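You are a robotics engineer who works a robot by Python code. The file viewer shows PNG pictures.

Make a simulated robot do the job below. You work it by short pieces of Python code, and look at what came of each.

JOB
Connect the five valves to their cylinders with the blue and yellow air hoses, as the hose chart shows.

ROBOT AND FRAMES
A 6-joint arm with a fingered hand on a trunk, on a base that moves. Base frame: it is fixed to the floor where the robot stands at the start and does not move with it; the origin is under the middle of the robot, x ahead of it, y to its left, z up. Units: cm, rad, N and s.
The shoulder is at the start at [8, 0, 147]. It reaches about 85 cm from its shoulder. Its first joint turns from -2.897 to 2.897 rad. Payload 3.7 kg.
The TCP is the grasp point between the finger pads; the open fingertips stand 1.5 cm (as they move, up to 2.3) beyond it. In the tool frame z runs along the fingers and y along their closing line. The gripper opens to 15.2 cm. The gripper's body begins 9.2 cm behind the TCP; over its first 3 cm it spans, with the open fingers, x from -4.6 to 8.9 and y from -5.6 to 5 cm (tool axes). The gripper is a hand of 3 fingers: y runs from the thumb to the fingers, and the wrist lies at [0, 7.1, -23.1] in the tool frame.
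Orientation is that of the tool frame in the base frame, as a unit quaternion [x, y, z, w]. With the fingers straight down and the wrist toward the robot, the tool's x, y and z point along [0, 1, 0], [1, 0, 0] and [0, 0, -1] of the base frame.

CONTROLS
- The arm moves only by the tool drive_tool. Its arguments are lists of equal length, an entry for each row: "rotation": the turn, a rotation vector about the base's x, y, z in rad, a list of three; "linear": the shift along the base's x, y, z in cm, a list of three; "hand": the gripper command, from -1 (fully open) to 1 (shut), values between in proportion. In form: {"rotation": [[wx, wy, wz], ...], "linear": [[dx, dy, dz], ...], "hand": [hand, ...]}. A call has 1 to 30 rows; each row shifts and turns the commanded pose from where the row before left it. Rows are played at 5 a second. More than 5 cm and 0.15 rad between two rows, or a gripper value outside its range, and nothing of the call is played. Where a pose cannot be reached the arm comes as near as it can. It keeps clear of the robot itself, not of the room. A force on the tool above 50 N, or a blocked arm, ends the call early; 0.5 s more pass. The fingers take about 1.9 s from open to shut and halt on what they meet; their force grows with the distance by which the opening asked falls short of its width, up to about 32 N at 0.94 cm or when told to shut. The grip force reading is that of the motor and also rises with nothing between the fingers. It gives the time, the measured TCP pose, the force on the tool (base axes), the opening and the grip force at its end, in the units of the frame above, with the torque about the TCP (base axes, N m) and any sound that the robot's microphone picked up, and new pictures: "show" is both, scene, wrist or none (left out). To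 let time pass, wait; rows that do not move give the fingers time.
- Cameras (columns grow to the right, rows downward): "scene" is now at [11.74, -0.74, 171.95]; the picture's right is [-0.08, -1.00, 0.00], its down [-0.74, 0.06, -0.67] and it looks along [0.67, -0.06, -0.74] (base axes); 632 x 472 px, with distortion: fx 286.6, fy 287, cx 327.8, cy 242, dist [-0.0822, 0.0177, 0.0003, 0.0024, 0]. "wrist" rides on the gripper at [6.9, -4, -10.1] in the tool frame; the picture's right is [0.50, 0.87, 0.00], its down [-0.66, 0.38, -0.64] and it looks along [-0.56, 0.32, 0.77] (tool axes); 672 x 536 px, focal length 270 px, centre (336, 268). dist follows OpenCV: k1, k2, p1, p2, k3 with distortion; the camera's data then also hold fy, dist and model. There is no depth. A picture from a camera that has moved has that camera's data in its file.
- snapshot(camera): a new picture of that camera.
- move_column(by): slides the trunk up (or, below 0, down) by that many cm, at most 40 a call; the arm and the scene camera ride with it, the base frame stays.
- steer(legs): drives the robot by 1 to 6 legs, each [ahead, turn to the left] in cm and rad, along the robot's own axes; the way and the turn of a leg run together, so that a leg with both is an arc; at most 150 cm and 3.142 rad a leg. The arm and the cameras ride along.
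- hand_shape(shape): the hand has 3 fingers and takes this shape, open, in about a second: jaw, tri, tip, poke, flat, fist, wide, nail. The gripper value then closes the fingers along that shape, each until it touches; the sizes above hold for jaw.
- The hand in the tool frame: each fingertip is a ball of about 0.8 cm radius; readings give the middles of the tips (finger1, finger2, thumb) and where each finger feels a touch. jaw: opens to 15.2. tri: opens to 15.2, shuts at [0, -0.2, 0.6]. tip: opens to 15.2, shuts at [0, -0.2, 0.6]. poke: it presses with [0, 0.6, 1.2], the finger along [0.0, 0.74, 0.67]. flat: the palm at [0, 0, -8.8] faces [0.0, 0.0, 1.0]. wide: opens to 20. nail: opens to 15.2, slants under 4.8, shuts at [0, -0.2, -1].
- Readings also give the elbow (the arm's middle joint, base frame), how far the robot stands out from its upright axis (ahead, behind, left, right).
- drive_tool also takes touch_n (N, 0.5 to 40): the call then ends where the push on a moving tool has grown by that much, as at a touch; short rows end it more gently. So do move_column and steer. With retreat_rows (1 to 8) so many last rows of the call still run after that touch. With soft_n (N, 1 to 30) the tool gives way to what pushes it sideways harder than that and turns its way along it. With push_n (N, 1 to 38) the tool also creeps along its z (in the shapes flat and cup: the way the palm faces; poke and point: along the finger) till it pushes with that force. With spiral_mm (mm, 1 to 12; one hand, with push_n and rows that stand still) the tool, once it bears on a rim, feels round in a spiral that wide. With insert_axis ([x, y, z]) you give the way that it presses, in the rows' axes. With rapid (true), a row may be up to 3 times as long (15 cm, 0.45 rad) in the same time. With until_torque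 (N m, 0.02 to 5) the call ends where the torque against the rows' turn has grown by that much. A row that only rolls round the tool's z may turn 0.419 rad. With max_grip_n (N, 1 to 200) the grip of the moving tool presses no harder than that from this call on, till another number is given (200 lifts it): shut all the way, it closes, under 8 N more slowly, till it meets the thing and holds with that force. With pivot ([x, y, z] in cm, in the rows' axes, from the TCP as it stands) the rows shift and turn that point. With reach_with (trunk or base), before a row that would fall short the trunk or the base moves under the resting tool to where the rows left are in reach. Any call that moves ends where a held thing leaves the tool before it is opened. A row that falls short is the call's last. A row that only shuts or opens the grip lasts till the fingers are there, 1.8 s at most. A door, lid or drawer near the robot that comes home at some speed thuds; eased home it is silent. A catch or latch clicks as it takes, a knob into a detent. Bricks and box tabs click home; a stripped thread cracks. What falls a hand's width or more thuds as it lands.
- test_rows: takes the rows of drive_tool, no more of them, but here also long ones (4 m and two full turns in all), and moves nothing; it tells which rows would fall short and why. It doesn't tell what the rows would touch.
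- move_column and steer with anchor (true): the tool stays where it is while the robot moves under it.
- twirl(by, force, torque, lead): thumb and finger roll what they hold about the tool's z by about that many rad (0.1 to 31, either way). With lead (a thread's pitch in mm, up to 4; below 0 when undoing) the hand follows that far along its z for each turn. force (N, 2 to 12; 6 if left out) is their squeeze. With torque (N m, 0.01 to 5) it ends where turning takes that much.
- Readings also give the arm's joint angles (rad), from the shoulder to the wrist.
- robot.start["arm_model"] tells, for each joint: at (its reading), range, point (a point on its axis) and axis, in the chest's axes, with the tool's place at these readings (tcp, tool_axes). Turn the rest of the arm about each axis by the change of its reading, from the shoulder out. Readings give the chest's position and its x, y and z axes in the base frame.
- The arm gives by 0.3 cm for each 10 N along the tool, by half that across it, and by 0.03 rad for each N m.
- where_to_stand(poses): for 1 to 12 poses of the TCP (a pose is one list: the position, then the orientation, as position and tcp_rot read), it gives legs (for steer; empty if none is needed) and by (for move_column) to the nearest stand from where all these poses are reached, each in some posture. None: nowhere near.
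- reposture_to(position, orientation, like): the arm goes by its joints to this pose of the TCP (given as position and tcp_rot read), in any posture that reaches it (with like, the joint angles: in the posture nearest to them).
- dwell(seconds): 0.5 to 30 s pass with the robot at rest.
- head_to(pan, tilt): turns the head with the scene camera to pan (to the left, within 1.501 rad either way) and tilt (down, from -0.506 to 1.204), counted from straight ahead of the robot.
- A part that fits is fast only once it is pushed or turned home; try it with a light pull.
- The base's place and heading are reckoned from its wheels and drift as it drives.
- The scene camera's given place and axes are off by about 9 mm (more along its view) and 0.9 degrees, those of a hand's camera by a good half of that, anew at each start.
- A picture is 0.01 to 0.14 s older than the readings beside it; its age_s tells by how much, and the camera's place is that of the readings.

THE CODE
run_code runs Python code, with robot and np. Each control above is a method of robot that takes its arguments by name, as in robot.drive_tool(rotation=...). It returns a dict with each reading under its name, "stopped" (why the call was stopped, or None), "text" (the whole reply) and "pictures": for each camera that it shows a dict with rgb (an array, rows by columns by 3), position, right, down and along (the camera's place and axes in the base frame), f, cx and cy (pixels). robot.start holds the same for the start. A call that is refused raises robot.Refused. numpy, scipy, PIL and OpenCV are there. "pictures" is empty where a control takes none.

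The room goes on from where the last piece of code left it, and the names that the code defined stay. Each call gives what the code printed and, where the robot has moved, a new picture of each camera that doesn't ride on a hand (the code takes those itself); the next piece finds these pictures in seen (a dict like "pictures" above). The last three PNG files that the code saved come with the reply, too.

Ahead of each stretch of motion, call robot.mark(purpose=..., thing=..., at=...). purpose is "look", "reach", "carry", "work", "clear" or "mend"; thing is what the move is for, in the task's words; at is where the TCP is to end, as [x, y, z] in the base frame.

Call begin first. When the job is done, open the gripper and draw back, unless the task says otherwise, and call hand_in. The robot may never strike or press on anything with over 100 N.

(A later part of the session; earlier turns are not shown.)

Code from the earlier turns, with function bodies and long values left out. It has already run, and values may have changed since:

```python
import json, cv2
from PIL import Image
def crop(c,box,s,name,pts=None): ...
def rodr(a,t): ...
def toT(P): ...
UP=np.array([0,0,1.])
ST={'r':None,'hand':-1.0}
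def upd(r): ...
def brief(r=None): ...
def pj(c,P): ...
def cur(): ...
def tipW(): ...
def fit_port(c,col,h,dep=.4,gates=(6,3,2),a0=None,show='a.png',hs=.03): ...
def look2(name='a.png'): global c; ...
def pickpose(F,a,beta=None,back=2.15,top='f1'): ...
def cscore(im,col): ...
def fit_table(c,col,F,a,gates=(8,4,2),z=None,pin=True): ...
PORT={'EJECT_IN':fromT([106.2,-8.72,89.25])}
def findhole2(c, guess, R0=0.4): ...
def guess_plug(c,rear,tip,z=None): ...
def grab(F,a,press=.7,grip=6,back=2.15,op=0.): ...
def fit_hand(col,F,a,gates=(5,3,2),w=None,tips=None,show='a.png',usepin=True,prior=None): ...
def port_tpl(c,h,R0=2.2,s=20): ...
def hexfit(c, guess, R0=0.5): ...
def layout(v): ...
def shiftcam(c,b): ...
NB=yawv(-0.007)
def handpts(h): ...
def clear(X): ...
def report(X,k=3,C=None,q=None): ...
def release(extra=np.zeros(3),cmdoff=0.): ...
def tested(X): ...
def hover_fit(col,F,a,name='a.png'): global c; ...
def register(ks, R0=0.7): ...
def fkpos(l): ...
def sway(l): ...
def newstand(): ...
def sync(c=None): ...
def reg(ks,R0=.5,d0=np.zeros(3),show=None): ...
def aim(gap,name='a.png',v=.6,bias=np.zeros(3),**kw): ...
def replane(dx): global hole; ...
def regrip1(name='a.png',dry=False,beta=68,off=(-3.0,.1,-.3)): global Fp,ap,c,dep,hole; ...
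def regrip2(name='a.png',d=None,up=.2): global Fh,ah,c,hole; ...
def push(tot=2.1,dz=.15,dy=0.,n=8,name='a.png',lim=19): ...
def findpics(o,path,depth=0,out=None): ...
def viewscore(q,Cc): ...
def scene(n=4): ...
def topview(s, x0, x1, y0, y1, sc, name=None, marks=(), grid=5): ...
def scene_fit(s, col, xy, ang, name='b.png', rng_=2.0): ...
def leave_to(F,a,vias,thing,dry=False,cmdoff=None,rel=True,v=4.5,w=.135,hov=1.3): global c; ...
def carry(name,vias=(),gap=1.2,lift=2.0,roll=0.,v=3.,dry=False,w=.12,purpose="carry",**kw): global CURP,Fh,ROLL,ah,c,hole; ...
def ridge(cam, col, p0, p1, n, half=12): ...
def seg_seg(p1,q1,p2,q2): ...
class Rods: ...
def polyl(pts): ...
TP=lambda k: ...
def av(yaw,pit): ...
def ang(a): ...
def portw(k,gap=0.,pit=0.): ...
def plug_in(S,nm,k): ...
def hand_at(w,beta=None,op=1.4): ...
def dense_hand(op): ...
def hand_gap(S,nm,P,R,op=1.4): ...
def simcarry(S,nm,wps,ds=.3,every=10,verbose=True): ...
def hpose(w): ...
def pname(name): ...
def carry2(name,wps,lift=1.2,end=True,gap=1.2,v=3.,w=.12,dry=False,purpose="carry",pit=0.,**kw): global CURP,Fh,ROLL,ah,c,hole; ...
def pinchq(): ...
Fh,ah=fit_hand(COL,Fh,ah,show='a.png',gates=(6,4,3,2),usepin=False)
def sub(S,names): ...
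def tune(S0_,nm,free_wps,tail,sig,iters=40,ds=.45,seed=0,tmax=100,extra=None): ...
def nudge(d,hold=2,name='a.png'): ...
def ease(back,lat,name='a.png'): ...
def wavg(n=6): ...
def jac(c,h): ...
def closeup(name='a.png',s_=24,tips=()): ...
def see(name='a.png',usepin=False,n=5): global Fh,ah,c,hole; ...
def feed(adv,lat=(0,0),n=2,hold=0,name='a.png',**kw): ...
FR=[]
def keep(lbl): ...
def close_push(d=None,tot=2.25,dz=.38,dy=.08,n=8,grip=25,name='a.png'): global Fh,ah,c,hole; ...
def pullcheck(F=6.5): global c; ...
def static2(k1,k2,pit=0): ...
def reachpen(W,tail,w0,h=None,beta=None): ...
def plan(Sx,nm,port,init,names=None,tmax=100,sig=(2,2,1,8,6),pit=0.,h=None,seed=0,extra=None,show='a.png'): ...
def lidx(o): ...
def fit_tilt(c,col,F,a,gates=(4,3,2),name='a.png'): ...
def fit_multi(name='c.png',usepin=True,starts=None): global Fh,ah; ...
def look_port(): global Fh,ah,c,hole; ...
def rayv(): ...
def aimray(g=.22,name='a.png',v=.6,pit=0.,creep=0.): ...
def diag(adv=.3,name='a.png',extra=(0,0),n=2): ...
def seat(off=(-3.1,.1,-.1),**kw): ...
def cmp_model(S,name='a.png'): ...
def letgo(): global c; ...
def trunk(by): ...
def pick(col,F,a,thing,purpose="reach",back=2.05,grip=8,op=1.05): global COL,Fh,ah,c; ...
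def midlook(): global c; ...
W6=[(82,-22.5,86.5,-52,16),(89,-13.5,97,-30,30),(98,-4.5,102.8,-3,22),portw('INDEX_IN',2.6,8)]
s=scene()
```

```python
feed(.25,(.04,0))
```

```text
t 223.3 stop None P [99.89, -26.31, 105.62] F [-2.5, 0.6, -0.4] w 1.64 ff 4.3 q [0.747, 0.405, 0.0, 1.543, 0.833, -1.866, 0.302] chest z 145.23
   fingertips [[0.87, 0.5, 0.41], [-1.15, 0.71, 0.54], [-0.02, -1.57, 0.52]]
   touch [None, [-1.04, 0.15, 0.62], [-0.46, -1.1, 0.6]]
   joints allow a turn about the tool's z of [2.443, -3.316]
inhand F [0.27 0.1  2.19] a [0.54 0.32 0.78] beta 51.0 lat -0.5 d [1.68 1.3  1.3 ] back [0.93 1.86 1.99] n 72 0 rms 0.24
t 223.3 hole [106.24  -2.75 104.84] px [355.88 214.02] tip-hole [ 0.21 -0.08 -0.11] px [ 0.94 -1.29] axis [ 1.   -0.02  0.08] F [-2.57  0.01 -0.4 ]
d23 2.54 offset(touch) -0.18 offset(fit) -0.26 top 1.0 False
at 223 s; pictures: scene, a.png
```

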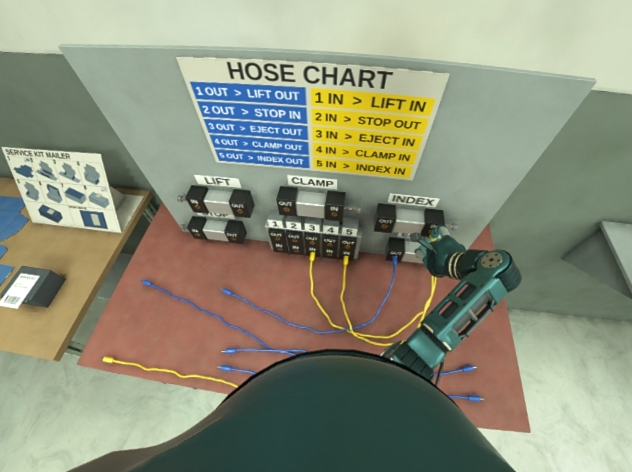

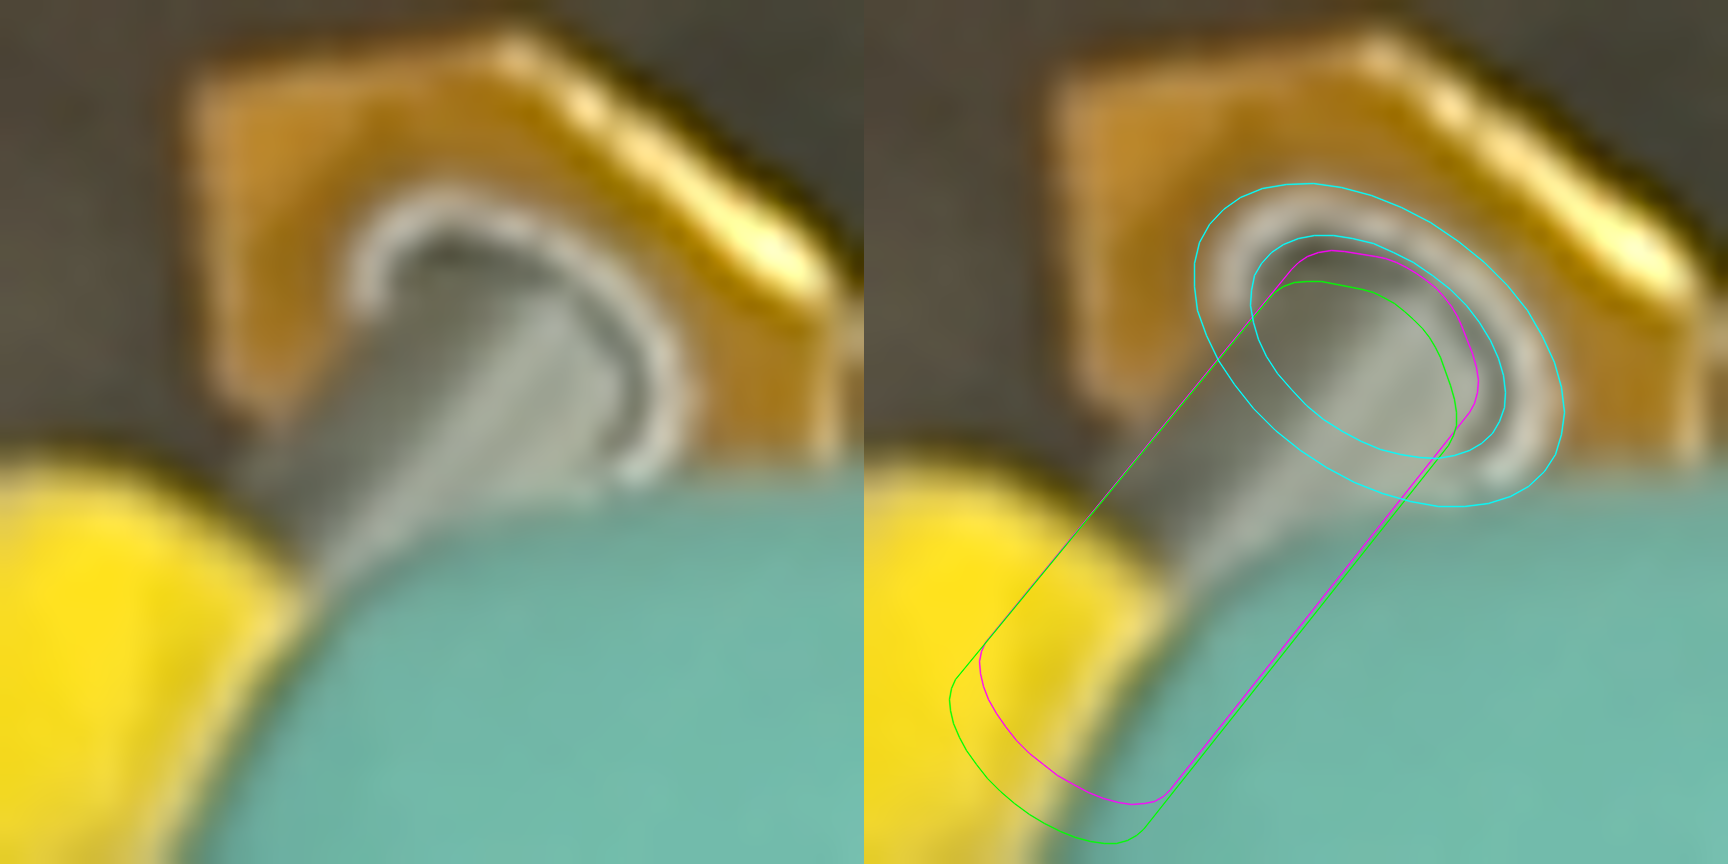

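```python
keep('fed1')
for i,f in enumerate(FR):
    P,R=f['pose']; tip=P+R@(f['Fh']+1.3*f['ah']); 
    r=f['r']
    print(i,f['lbl'],r['time'],f['col'],'tip-hole',toT(tip-f['hole']),'px',(pj(f['c'],tip)-pj(f['c'],f['hole']))[0].round(2),'hole',toT(f['hole']),'F',toT(np.array(r.get('mean force',r['force']))))
```

```text
0 in .2 170.6 B tip-hole [0.17 0.01 0.03] px [ 1.86 -2.04] hole [106.3    4.25  89.35] F [-1.53 -0.05 -1.2 ]
1 in .3 171.5 B tip-hole [ 0.37 -0.05 -0.08] px [ 2.95 -3.37] hole [106.3    4.27  89.47] F [-2.55 -0.5   0.  ]
2 free in port 173.8 B tip-hole [-0.03 -0.05 -0.22] px [-3.27  1.96] hole [106.3    4.21  89.31] F [-0.2  -0.46  0.  ]
3 picked 188.0 Y tip-hole [-28.04  54.95  -6.9 ] px [-846.23 3165.03] hole [106.3    4.21  89.31] F [ 1.87 -1.06 12.68]
4 lifted 190.2 Y tip-hole [-23.75  31.89  -0.02] px [-147.52 -645.95] hole [106.42  19.84  86.03] F [ 0.25  0.26 -0.3 ]
5 look 194.3 Y tip-hole [-1.11  0.43 -0.02] px [-12.42   5.97] hole [106.42  19.54  85.99] F [-0.53  0.08 -0.6 ]
6 aim 195.0 Y tip-hole [-0.23  0.19  0.28] px [ 0.47 -0.83] hole [106.42  19.58  85.95] F [-0.22  0.05 -0.3 ]
7 diag 195.9 Y tip-hole [-0.05 -0.13 -0.01] px [0.56 2.4 ] hole [106.42  19.54  86.07] F [-0.43  0.52 -0.6 ]
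8 feed 196.7 Y tip-hole [ 0.16  0.01 -0.01] px [ 1.08 -2.  ] hole [106.42  19.56  86.05] F [-1.88  0.59 -0.4 ]
9 in 197.6 Y tip-hole [0.22 0.03 0.04] px [ 2.08 -3.13] hole [106.42  19.52  86.03] F [-2.74  0.28  0.  ]
10 free in port 199.8 Y tip-hole [ 0.06 -0.04 -0.43] px [-6.22  1.69] hole [106.42  19.52  86.01] F [-0.3  -0.89  0.7 ]
11 picked 214.8 Y tip-hole [-24.9  -50.35  -3.28] px [-353.34   -7.85] hole [106.42  19.52  86.01] F [0.68 0.67 7.  ]
12 lifted 217.1 Y tip-hole [-22.49 -22.39 -17.6 ] px [ -10.55 -492.18] hole [106.25  -2.69 104.6 ] F [ 0.18  0.56 -0.1 ]
13 look 220.7 Y tip-hole [-1.3   0.19  0.04] px [-9.8  11.07] hole [106.25  -2.67 104.9 ] F [ 0.85 -0.11 -0.1 ]
14 aim 221.6 Y tip-hole [-0.21  0.17  0.19] px [-0.39 -0.12] hole [106.25  -2.69 104.88] F [-0.44  0.1  -0.2 ]
15 diag 222.2 Y tip-hole [ 0.11 -0.07 -0.04] px [ 0.88 -0.25] hole [106.25  -2.71 104.84] F [-0.05  0.19 -0.6 ]
16 fed1 223.3 Y tip-hole [ 0.21 -0.08 -0.11] px [ 0.94 -1.29] hole [106.24  -2.75 104.84] F [-2.57  0.01 -0.4 ]
at 223 s; pictures: none, as the robot has not moved
```

```python
def sheet(idx,s_=16,name='a.png'):
    ims=[]
    for i in idx:
        f=FR[i]; cc=f['c']; p0=pj(cc,f['hole'])[0]; 
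        g=(np.clip(cc['rgb']/150.,0,1)**.7*255).astype(np.uint8)
        M=np.array([[s_,0,-(p0[0]-18)*s_],[0,s_,-(p0[1]-12)*s_]],float)
        im=cv2.warpAffine(g,M,(32*s_,32*s_),flags=cv2.INTER_CUBIC)
        cv2.putText(im,'%d %s'%(i,f['lbl']),(5,20),0,.7,(255,255,255),2); ims.append(im)
    n=(len(ims)+1)//2
    while len(ims)<2*n: ims.append(np.zeros_like(ims[0]))
    Image.fromarray(np.vstack([np.hstack(ims[:n]),np.hstack(ims[n:])])).save(name)
sheet([0,1,8,9,15,16])
```

```text
at 223 s; pictures: a.png
```

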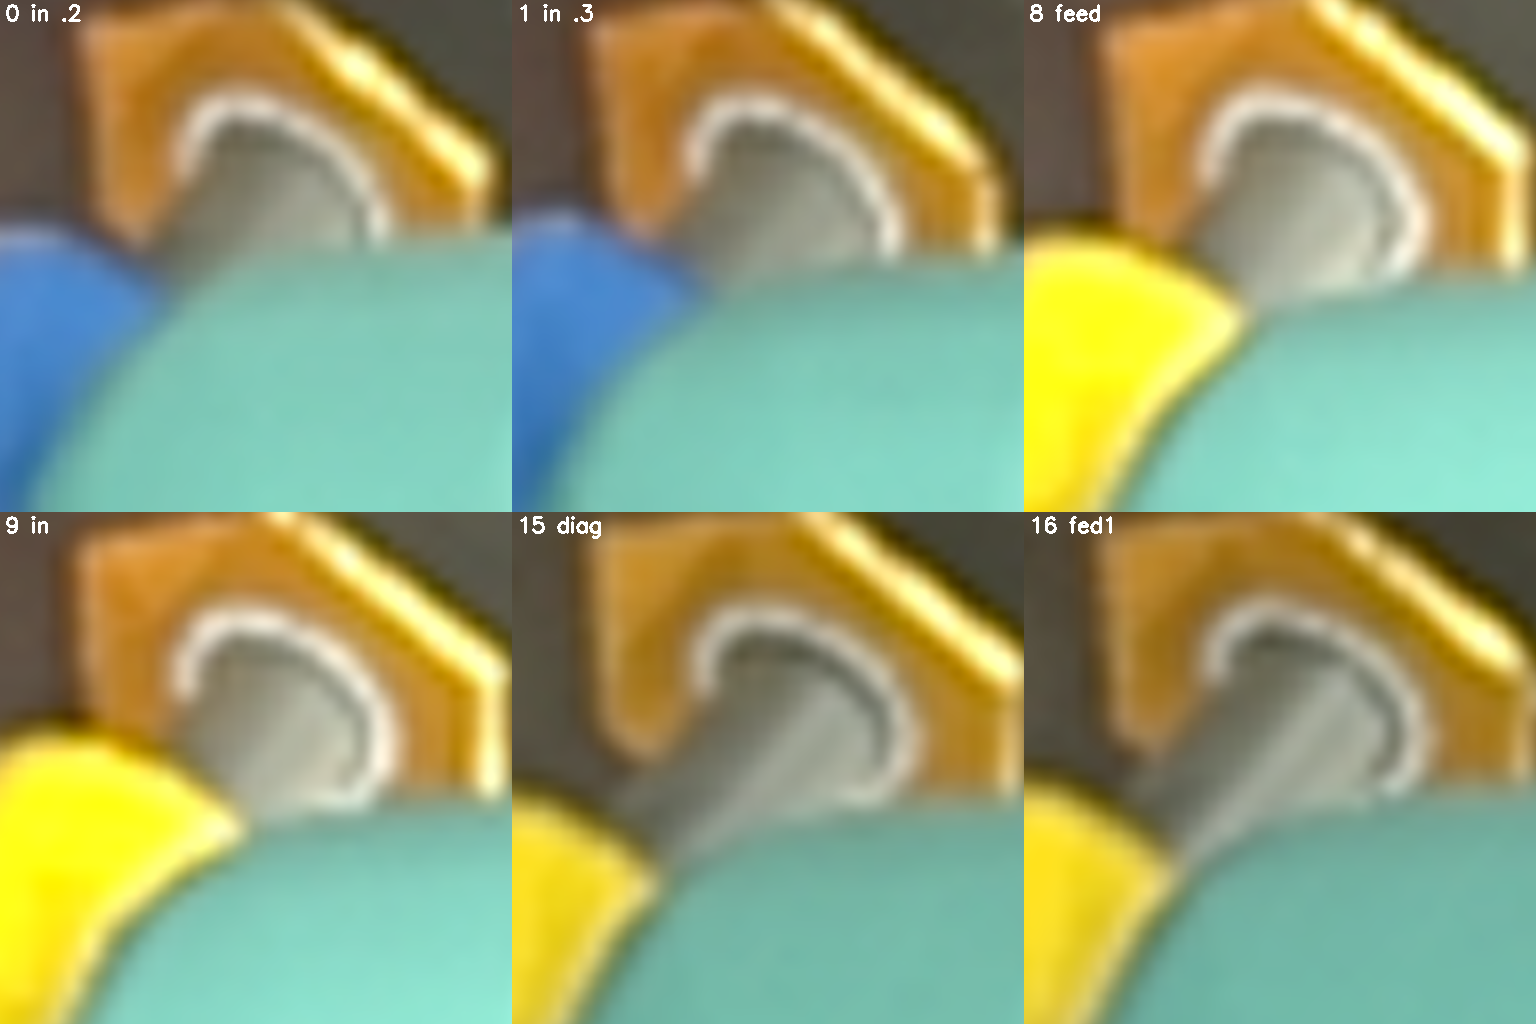

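```python
ease(.28,(-.08,-.14)); keep('eased')
```

```text
t 224.1 stop None P [99.64, -26.22, 105.41] F [0.1, 1.0, -0.6] w 1.45 ff 3.8 q [0.752, 0.396, 0.0, 1.548, 0.833, -1.866, 0.297] chest z 145.23
   fingertips [[0.71, 0.48, 0.4], [-1.33, 0.74, 0.59], [-0.03, -1.5, 0.57]]
   touch [None, [-0.96, 0.17, 0.62], [-0.38, -1.04, 0.72]]
   joints allow a turn about the tool's z of [2.443, -3.316]
inhand F [0.3  0.19 2.28] a [0.58 0.34 0.74] beta 47.8 lat -0.4 d [1.63 1.34 1.32] back [1.06 2.01 2.04] n 65 0 rms 0.36
t 224.1 hole [106.24  -2.75 104.78] px [360.74 210.54] tip-hole [ 0.07 -0.15 -0.21] px [-1.31  1.73] axis [ 0.99 -0.02  0.13] F [-0.13  1.   -0.6 ]
d23 2.59 offset(touch) -0.07 offset(fit) -0.3 top 0.86 False
at 225 s; pictures: scene, a.png
```

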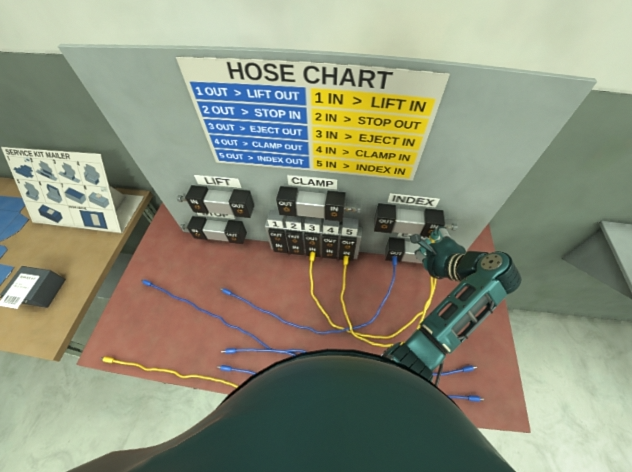

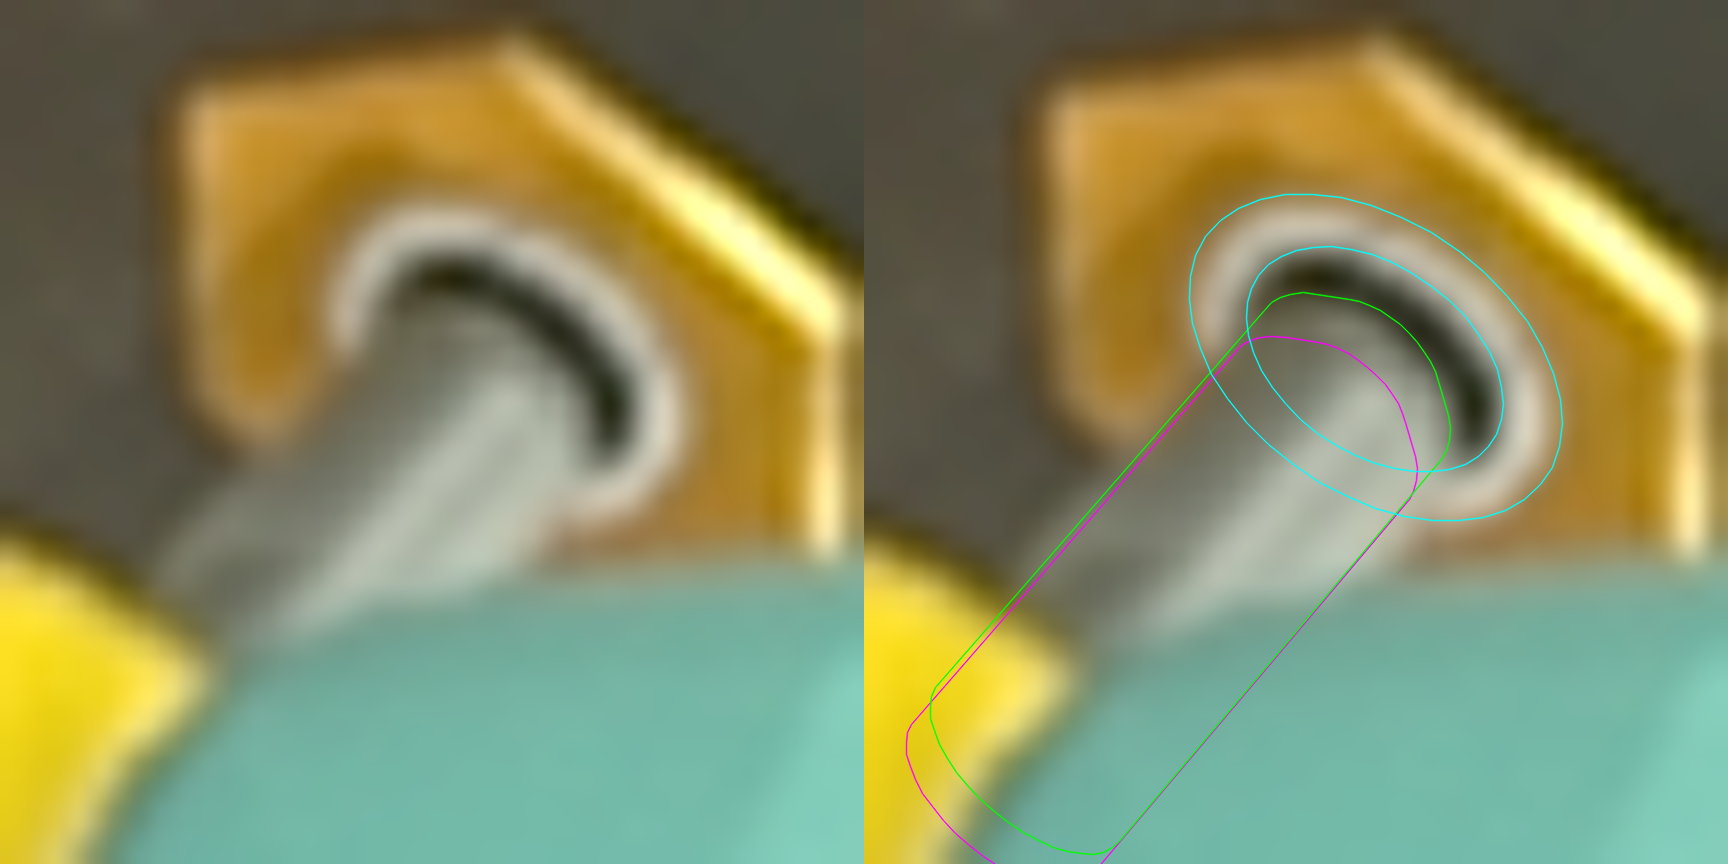

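```python
def rawsheet(idx,box=(325,195,380,250),s_=14,name='a.png',grid=True):
    ims=[]
    for i in idx:
        f=FR[i]; cc=f['c']; g=(np.clip(cc['rgb']/150.,0,1)**.7*255).astype(np.uint8)
        im=crop(g,box,s_,None).copy(); x0,y0=box[:2]
        for x in range(box[0],box[2],5):
            for y in range(box[1],box[3],5): cv2.circle(im,(int((x-x0+.5)*s_),int((y-y0+.5)*s_)),2,(255,0,0),-1)
        cv2.putText(im,'%d %s'%(i,f['lbl']),(5,20),0,.7,(255,255,255),2); ims.append(im)
    Image.fromarray(np.hstack(ims)).save(name)
rawsheet([16,17],box=(315,195,375,265),s_=14)
print(toT(FR[17]['pose'][0]-FR[16]['pose'][0]),toT(FR[16]['pose'][0]-FR[15]['pose'][0]))
```

```text
[-0.25  0.01 -0.25] [ 0.11 -0.09 -0.02]
at 225 s; pictures: a.png
```

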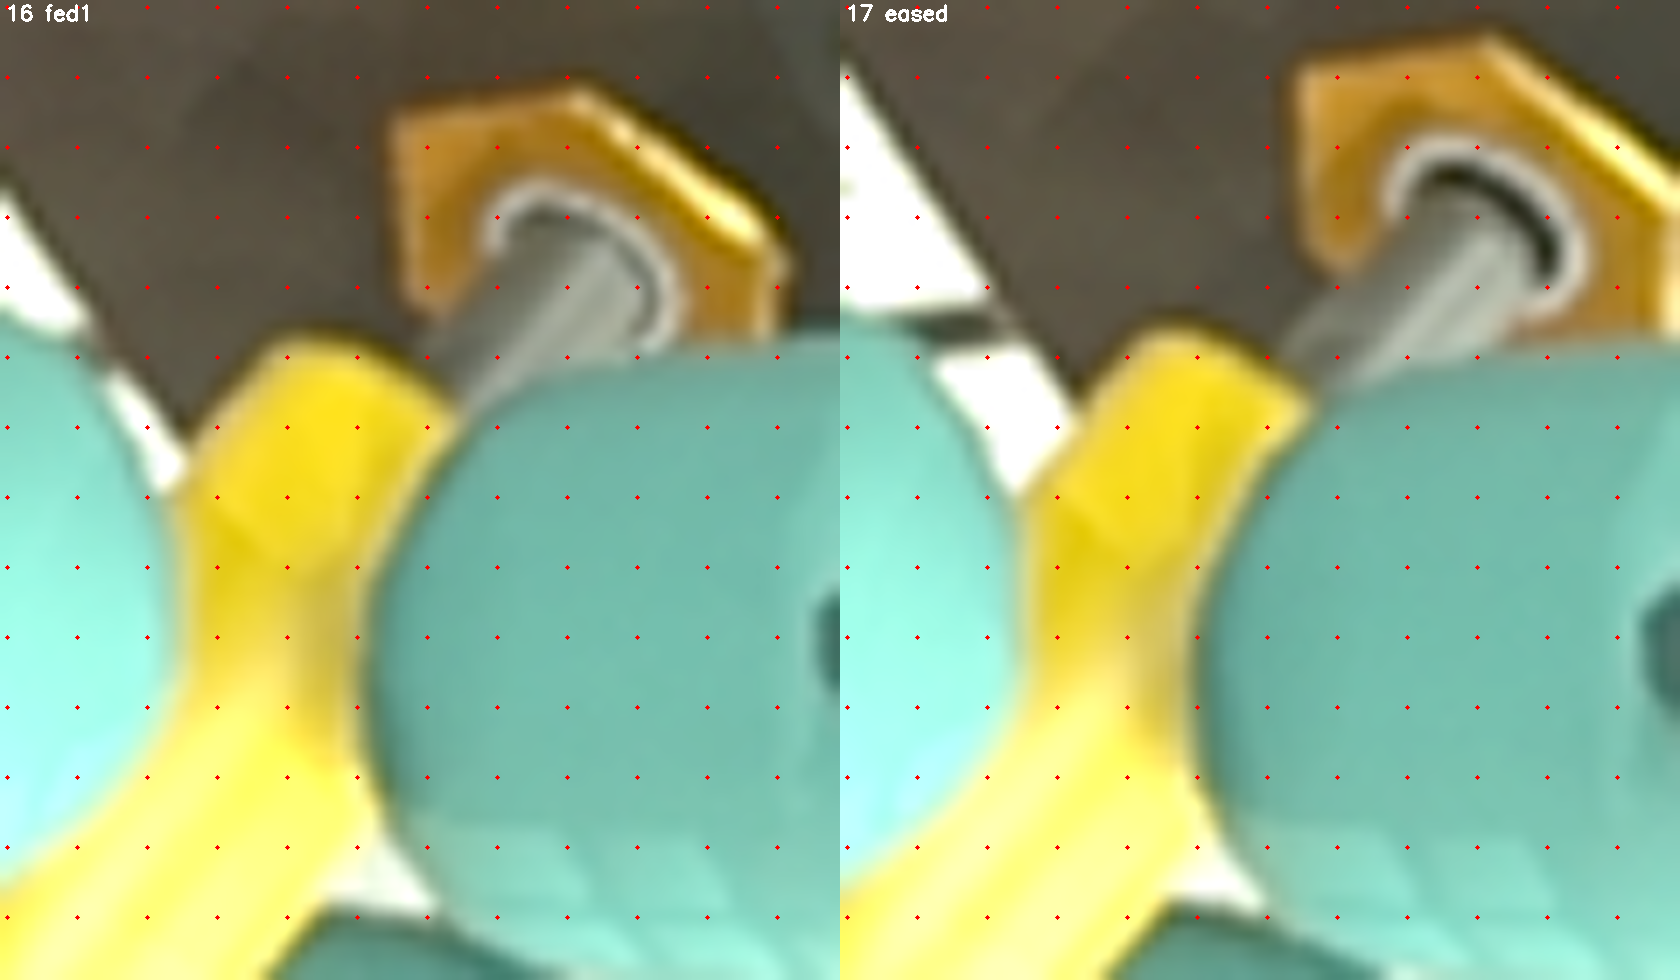

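```python
feed(.18,(.04,-.03)); keep('fed2'); print(toT(FR[-1]['pose'][0]-FR[-2]['pose'][0])); rawsheet([16,len(FR)-1],box=(315,195,375,245),s_=14,name='b.png')
```

```text
t 225.2 stop None P [99.8, -26.25, 105.37] F [-0.7, 0.3, -1.0] w 1.45 ff 3.7 q [0.749, 0.4, 0.0, 1.541, 0.831, -1.862, 0.297] chest z 145.23
   fingertips [[0.71, 0.48, 0.4], [-1.21, 0.69, 0.5], [-0.03, -1.5, 0.57]]
   touch [None, [-0.91, 0.09, 0.66], [-0.37, -1.02, 0.69]]
   joints allow a turn about the tool's z of [2.443, -3.316]
inhand F [0.31 0.18 2.26] a [0.58 0.35 0.74] beta 47.4 lat -0.7 d [1.63 1.29 1.3 ] back [1.04 2.   2.03] n 64 0 rms 0.29
t 225.2 hole [106.25  -2.71 104.76] px [359.62 212.68] tip-hole [ 0.22 -0.14 -0.21] px [-0.04 -0.4 ] axis [ 0.99 -0.03  0.14] F [-0.75  0.13 -1.  ]
d23 2.49 offset(touch) -0.13 offset(fit) -0.36 top 0.86 False
[ 0.17  0.04 -0.04]
at 225 s; pictures: scene, a.png, b.png
```

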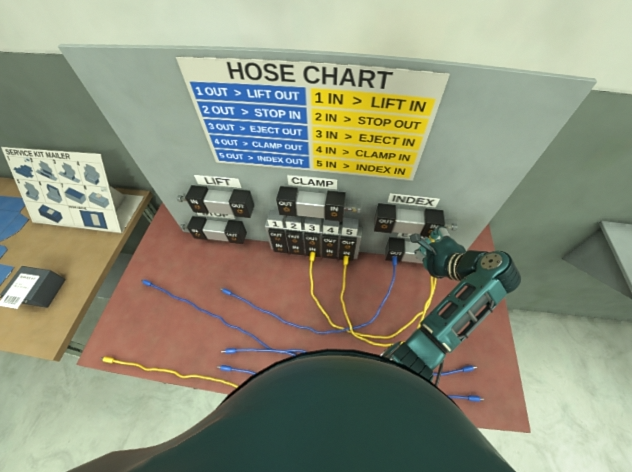

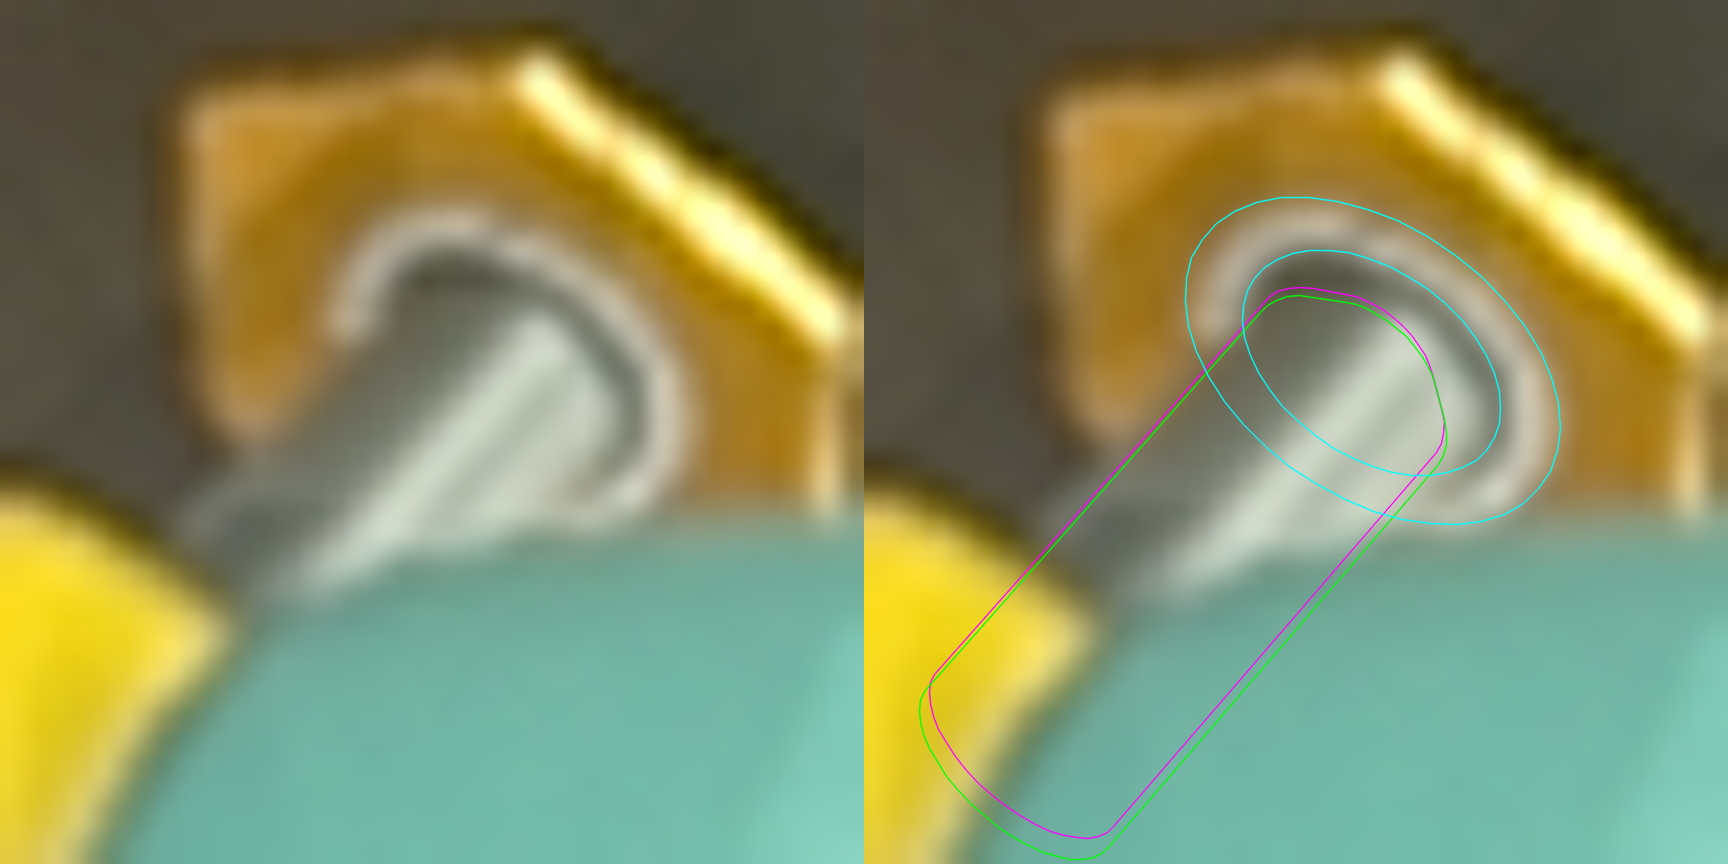

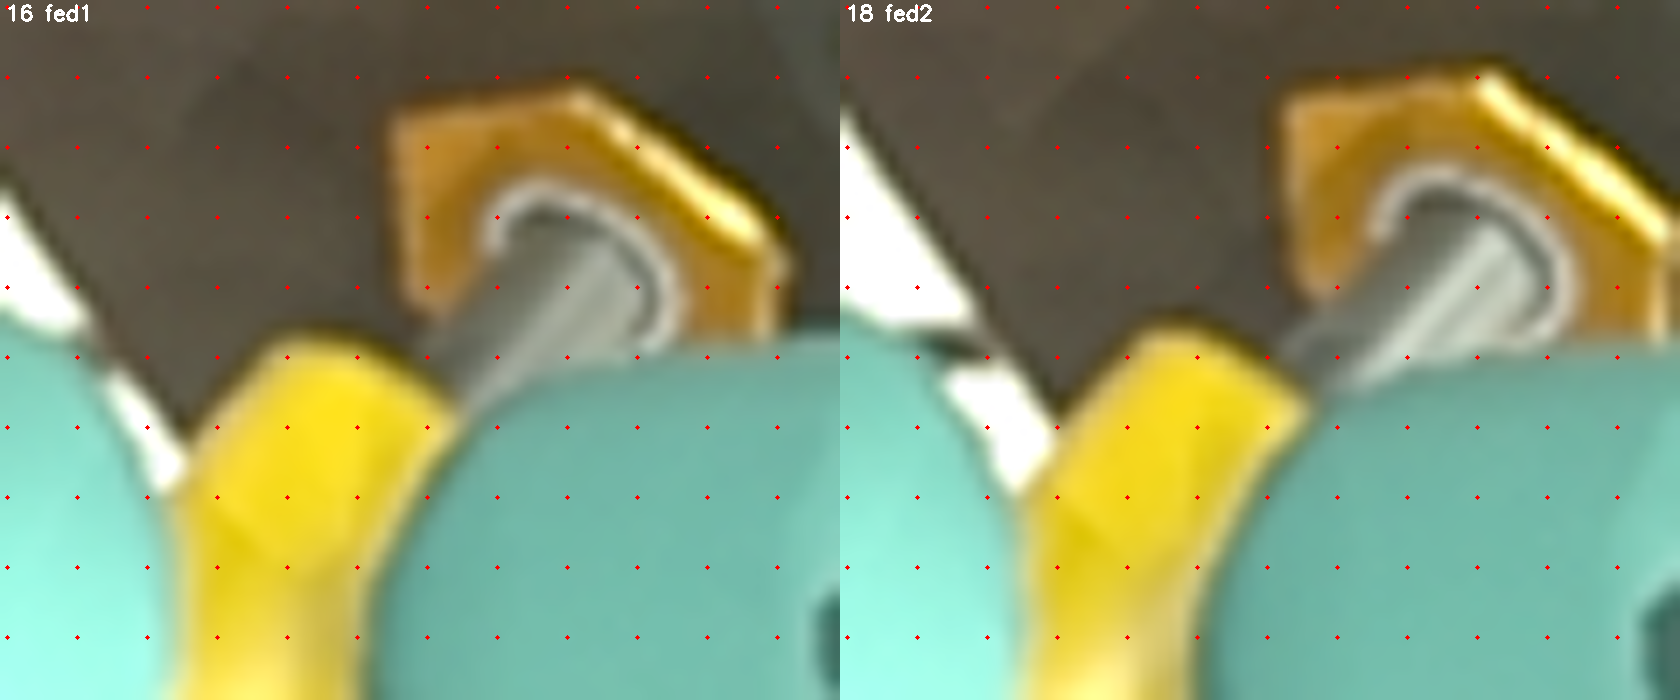

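```python
feed(.2,(-.02,-.05)); keep('fed3'); print(toT(FR[-1]['pose'][0]-FR[-2]['pose'][0])); rawsheet([len(FR)-2,len(FR)-1],box=(315,195,375,245),s_=14,name='b.png')
```

```text
t 226.1 stop None P [99.89, -26.24, 105.36] F [-2.8, 0.5, 0.7] w 1.54 ff 7.0 q [0.745, 0.405, 0.0, 1.534, 0.829, -1.859, 0.297] chest z 145.23
   fingertips [[0.81, 0.42, 0.3], [-1.24, 0.7, 0.49], [0.01, -1.5, 0.53]]
   touch [[0.61, 0.2, 1.31], [-1.0, 0.05, 0.62], [-0.4, -1.03, 0.67]]
   joints allow a turn about the tool's z of [2.443, -3.316]
inhand F [0.27 0.11 2.17] a [0.59 0.34 0.73] beta 47.1 lat 0.1 d [1.73 1.32 1.32] back [0.95 1.92 1.9 ] n 60 0 rms 0.19
t 226.1 hole [106.25  -2.71 104.76] px [357.98 214.2 ] tip-hole [ 0.26 -0.11 -0.21] px [ 0.12 -1.31] axis [ 0.99 -0.01  0.14] F [-2.84 -0.15  0.7 ]
d23 2.53 offset(touch) -0.18 offset(fit) -0.38 top 0.91 True
[ 0.16 -0.03  0.  ]
at 226 s; pictures: scene, a.png, b.png
```

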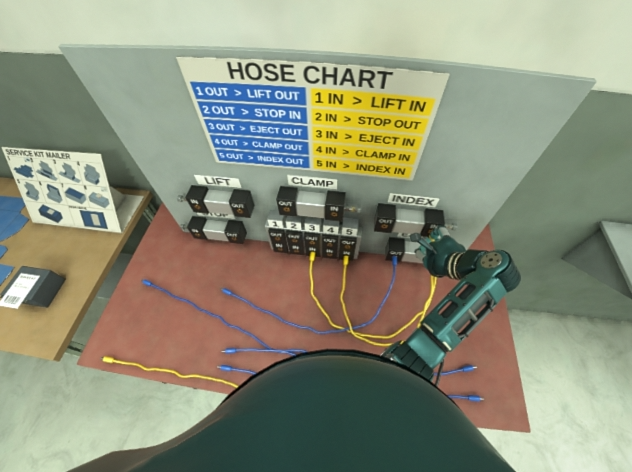

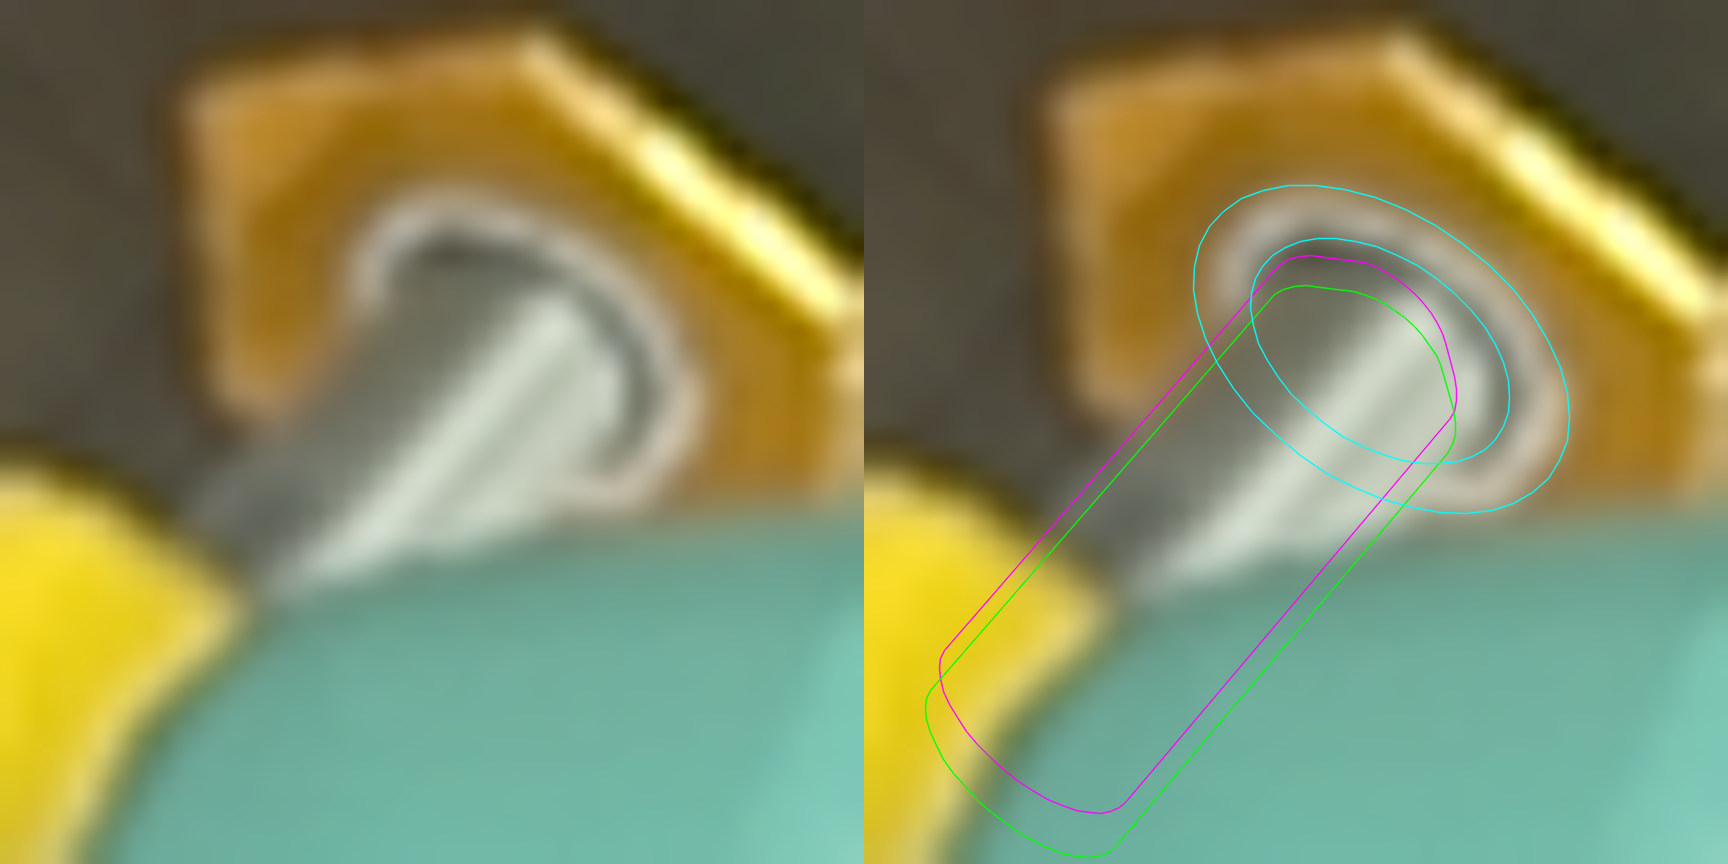

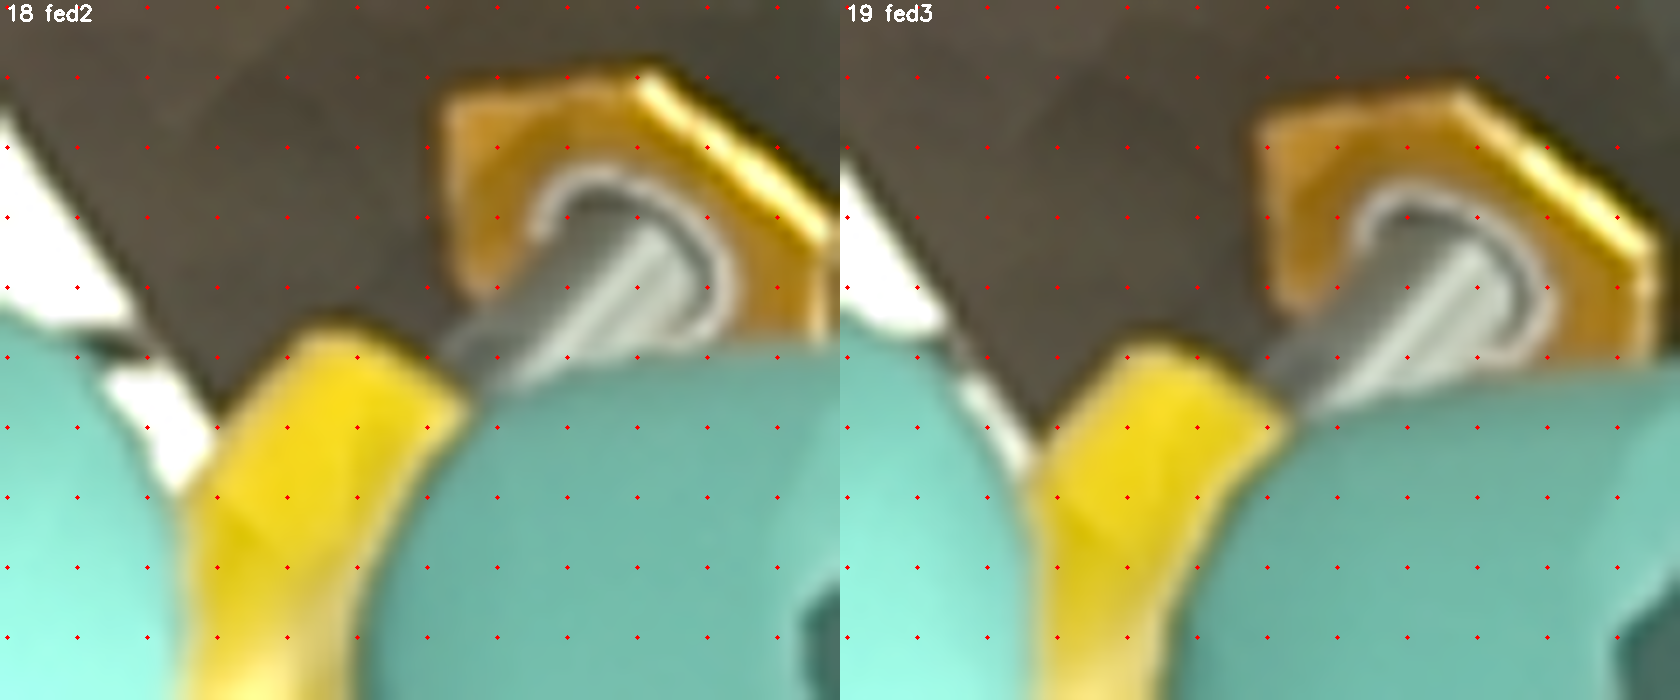

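```python
for i in (2,10):
    f=FR[i]; print(fit_port(f['c'],f['col'],f['hole'],show=None,gates=(10,6,3,2)))
for i in (0,1,8,9,15,16,18,19):
    f=FR[i]; print(i,toT(f['pose'][1]@f['ah']))
yax=np.cross(UP,NB); P,R=cur(); piv=tipW()-P
n=4; ang=.125
Rn=rodr(yax,ang); print(toT(Rn@R@ah))
lin=[(P+piv-rodr(yax,ang*(k+1)/n)@piv-(P+piv-rodr(yax,ang*k/n)@piv)).tolist() for k in range(n)]
print(robot.test_rows(rotation=[(yax*ang/n).tolist()]*n,linear=lin,hand=[ST['hand']]*n)['text'])
```

```text
depth 0.26 yaw,pitch [-1.2  3.6] off [0. 0.] n 154
(array([103.46, -19.87,  89.25]), array([ 0.97, -0.25,  0.06]), np.float64(0.26276414061455583))
depth 0.25 yaw,pitch [-1.4  2.2] off [0.   0.01] n 155
(array([107.06,  -4.98,  85.98]), array([ 0.97, -0.26,  0.04]), np.float64(0.25108301831625834))
0 [ 1.   -0.03 -0.02]
1 [ 1.   -0.01 -0.02]
8 [ 1.   -0.01  0.  ]
9 [1.   0.   0.02]
15 [ 1.   -0.03  0.09]
16 [ 1.   -0.02  0.08]
18 [ 0.99 -0.03  0.14]
19 [ 0.99 -0.01  0.14]
[ 1.   -0.01  0.02]
every row is in reach
fingertips at the last pose, as now bent (base frame): [[101.0, -26.5, 106.2], [99.9, -27.5, 105.0], [100.4, -25.1, 104.9]]
at 226 s; pictures: scene
```

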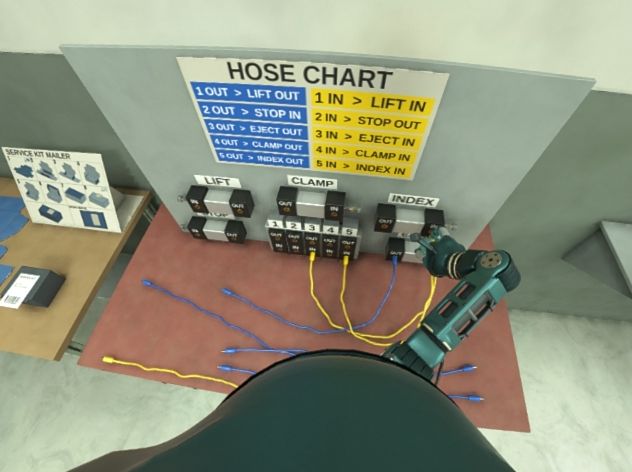

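```python
def level(pit_deg,yaw_deg=0.,adv=0.,n=4,hold=0,name='a.png'):
    yax=np.cross(UP,NB); P,R=cur(); piv=tipW()-P; w_=yax*np.radians(pit_deg)+UP*np.radians(yaw_deg); an=np.linalg.norm(w_); ax=w_/an
    lin=[(rodr(ax,an*k/n)@piv-rodr(ax,an*(k+1)/n)@piv+adv/n*NB).tolist() for k in range(n)]+[[0,0,0]]*hold
    r=upd(robot.drive_tool(rotation=[(w_/n).tolist()]*n+[[0,0,0]]*hold,linear=lin,hand=[ST['hand']]*len(lin))); brief(); see(name); pinchq(); keep('levelled')
level(7.2); rawsheet([len(FR)-2,len(FR)-1],box=(315,195,375,245),s_=14,name='b.png')
```

```text
t 227.8 stop stopped in row 4: the held thing left the tool; the commanded pose is now the measured one P [100.16, -26.34, 105.83] F [0.3, 0.0, 0.4] w 0.95 ff 0.1 q [0.707, 0.475, 0.0, 1.513, 0.771, -1.953, 0.412] chest z 145.23
   fingertips [[1.1, 0.74, 0.6], [-1.25, 0.74, 0.55], [0.03, -1.25, 0.64]]
   joints allow a turn about the tool's z of [2.618, -0.349]
   stopped in row 4 the held thing left the tool; the commanded pose is now the measured one
inhand F [0.23 0.19 2.17] a [0.6  0.33 0.73] beta 47.1 lat 0.8 d [1.82 1.24 1.24] back [0.45 1.89 1.71] n 0 0 rms None
t 227.8 hole [106.25  -2.73 104.82] px [355.52 216.94] tip-hole [ 0.43 -0.18 -0.21] px [ 3.31 -3.04] axis [ 1.   -0.    0.02] F [0.29 0.07 0.4 ]
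d23 2.37 offset(touch) None offset(fit) -0.38 top 1.33 False
at 228 s; pictures: scene, a.png, b.png
```

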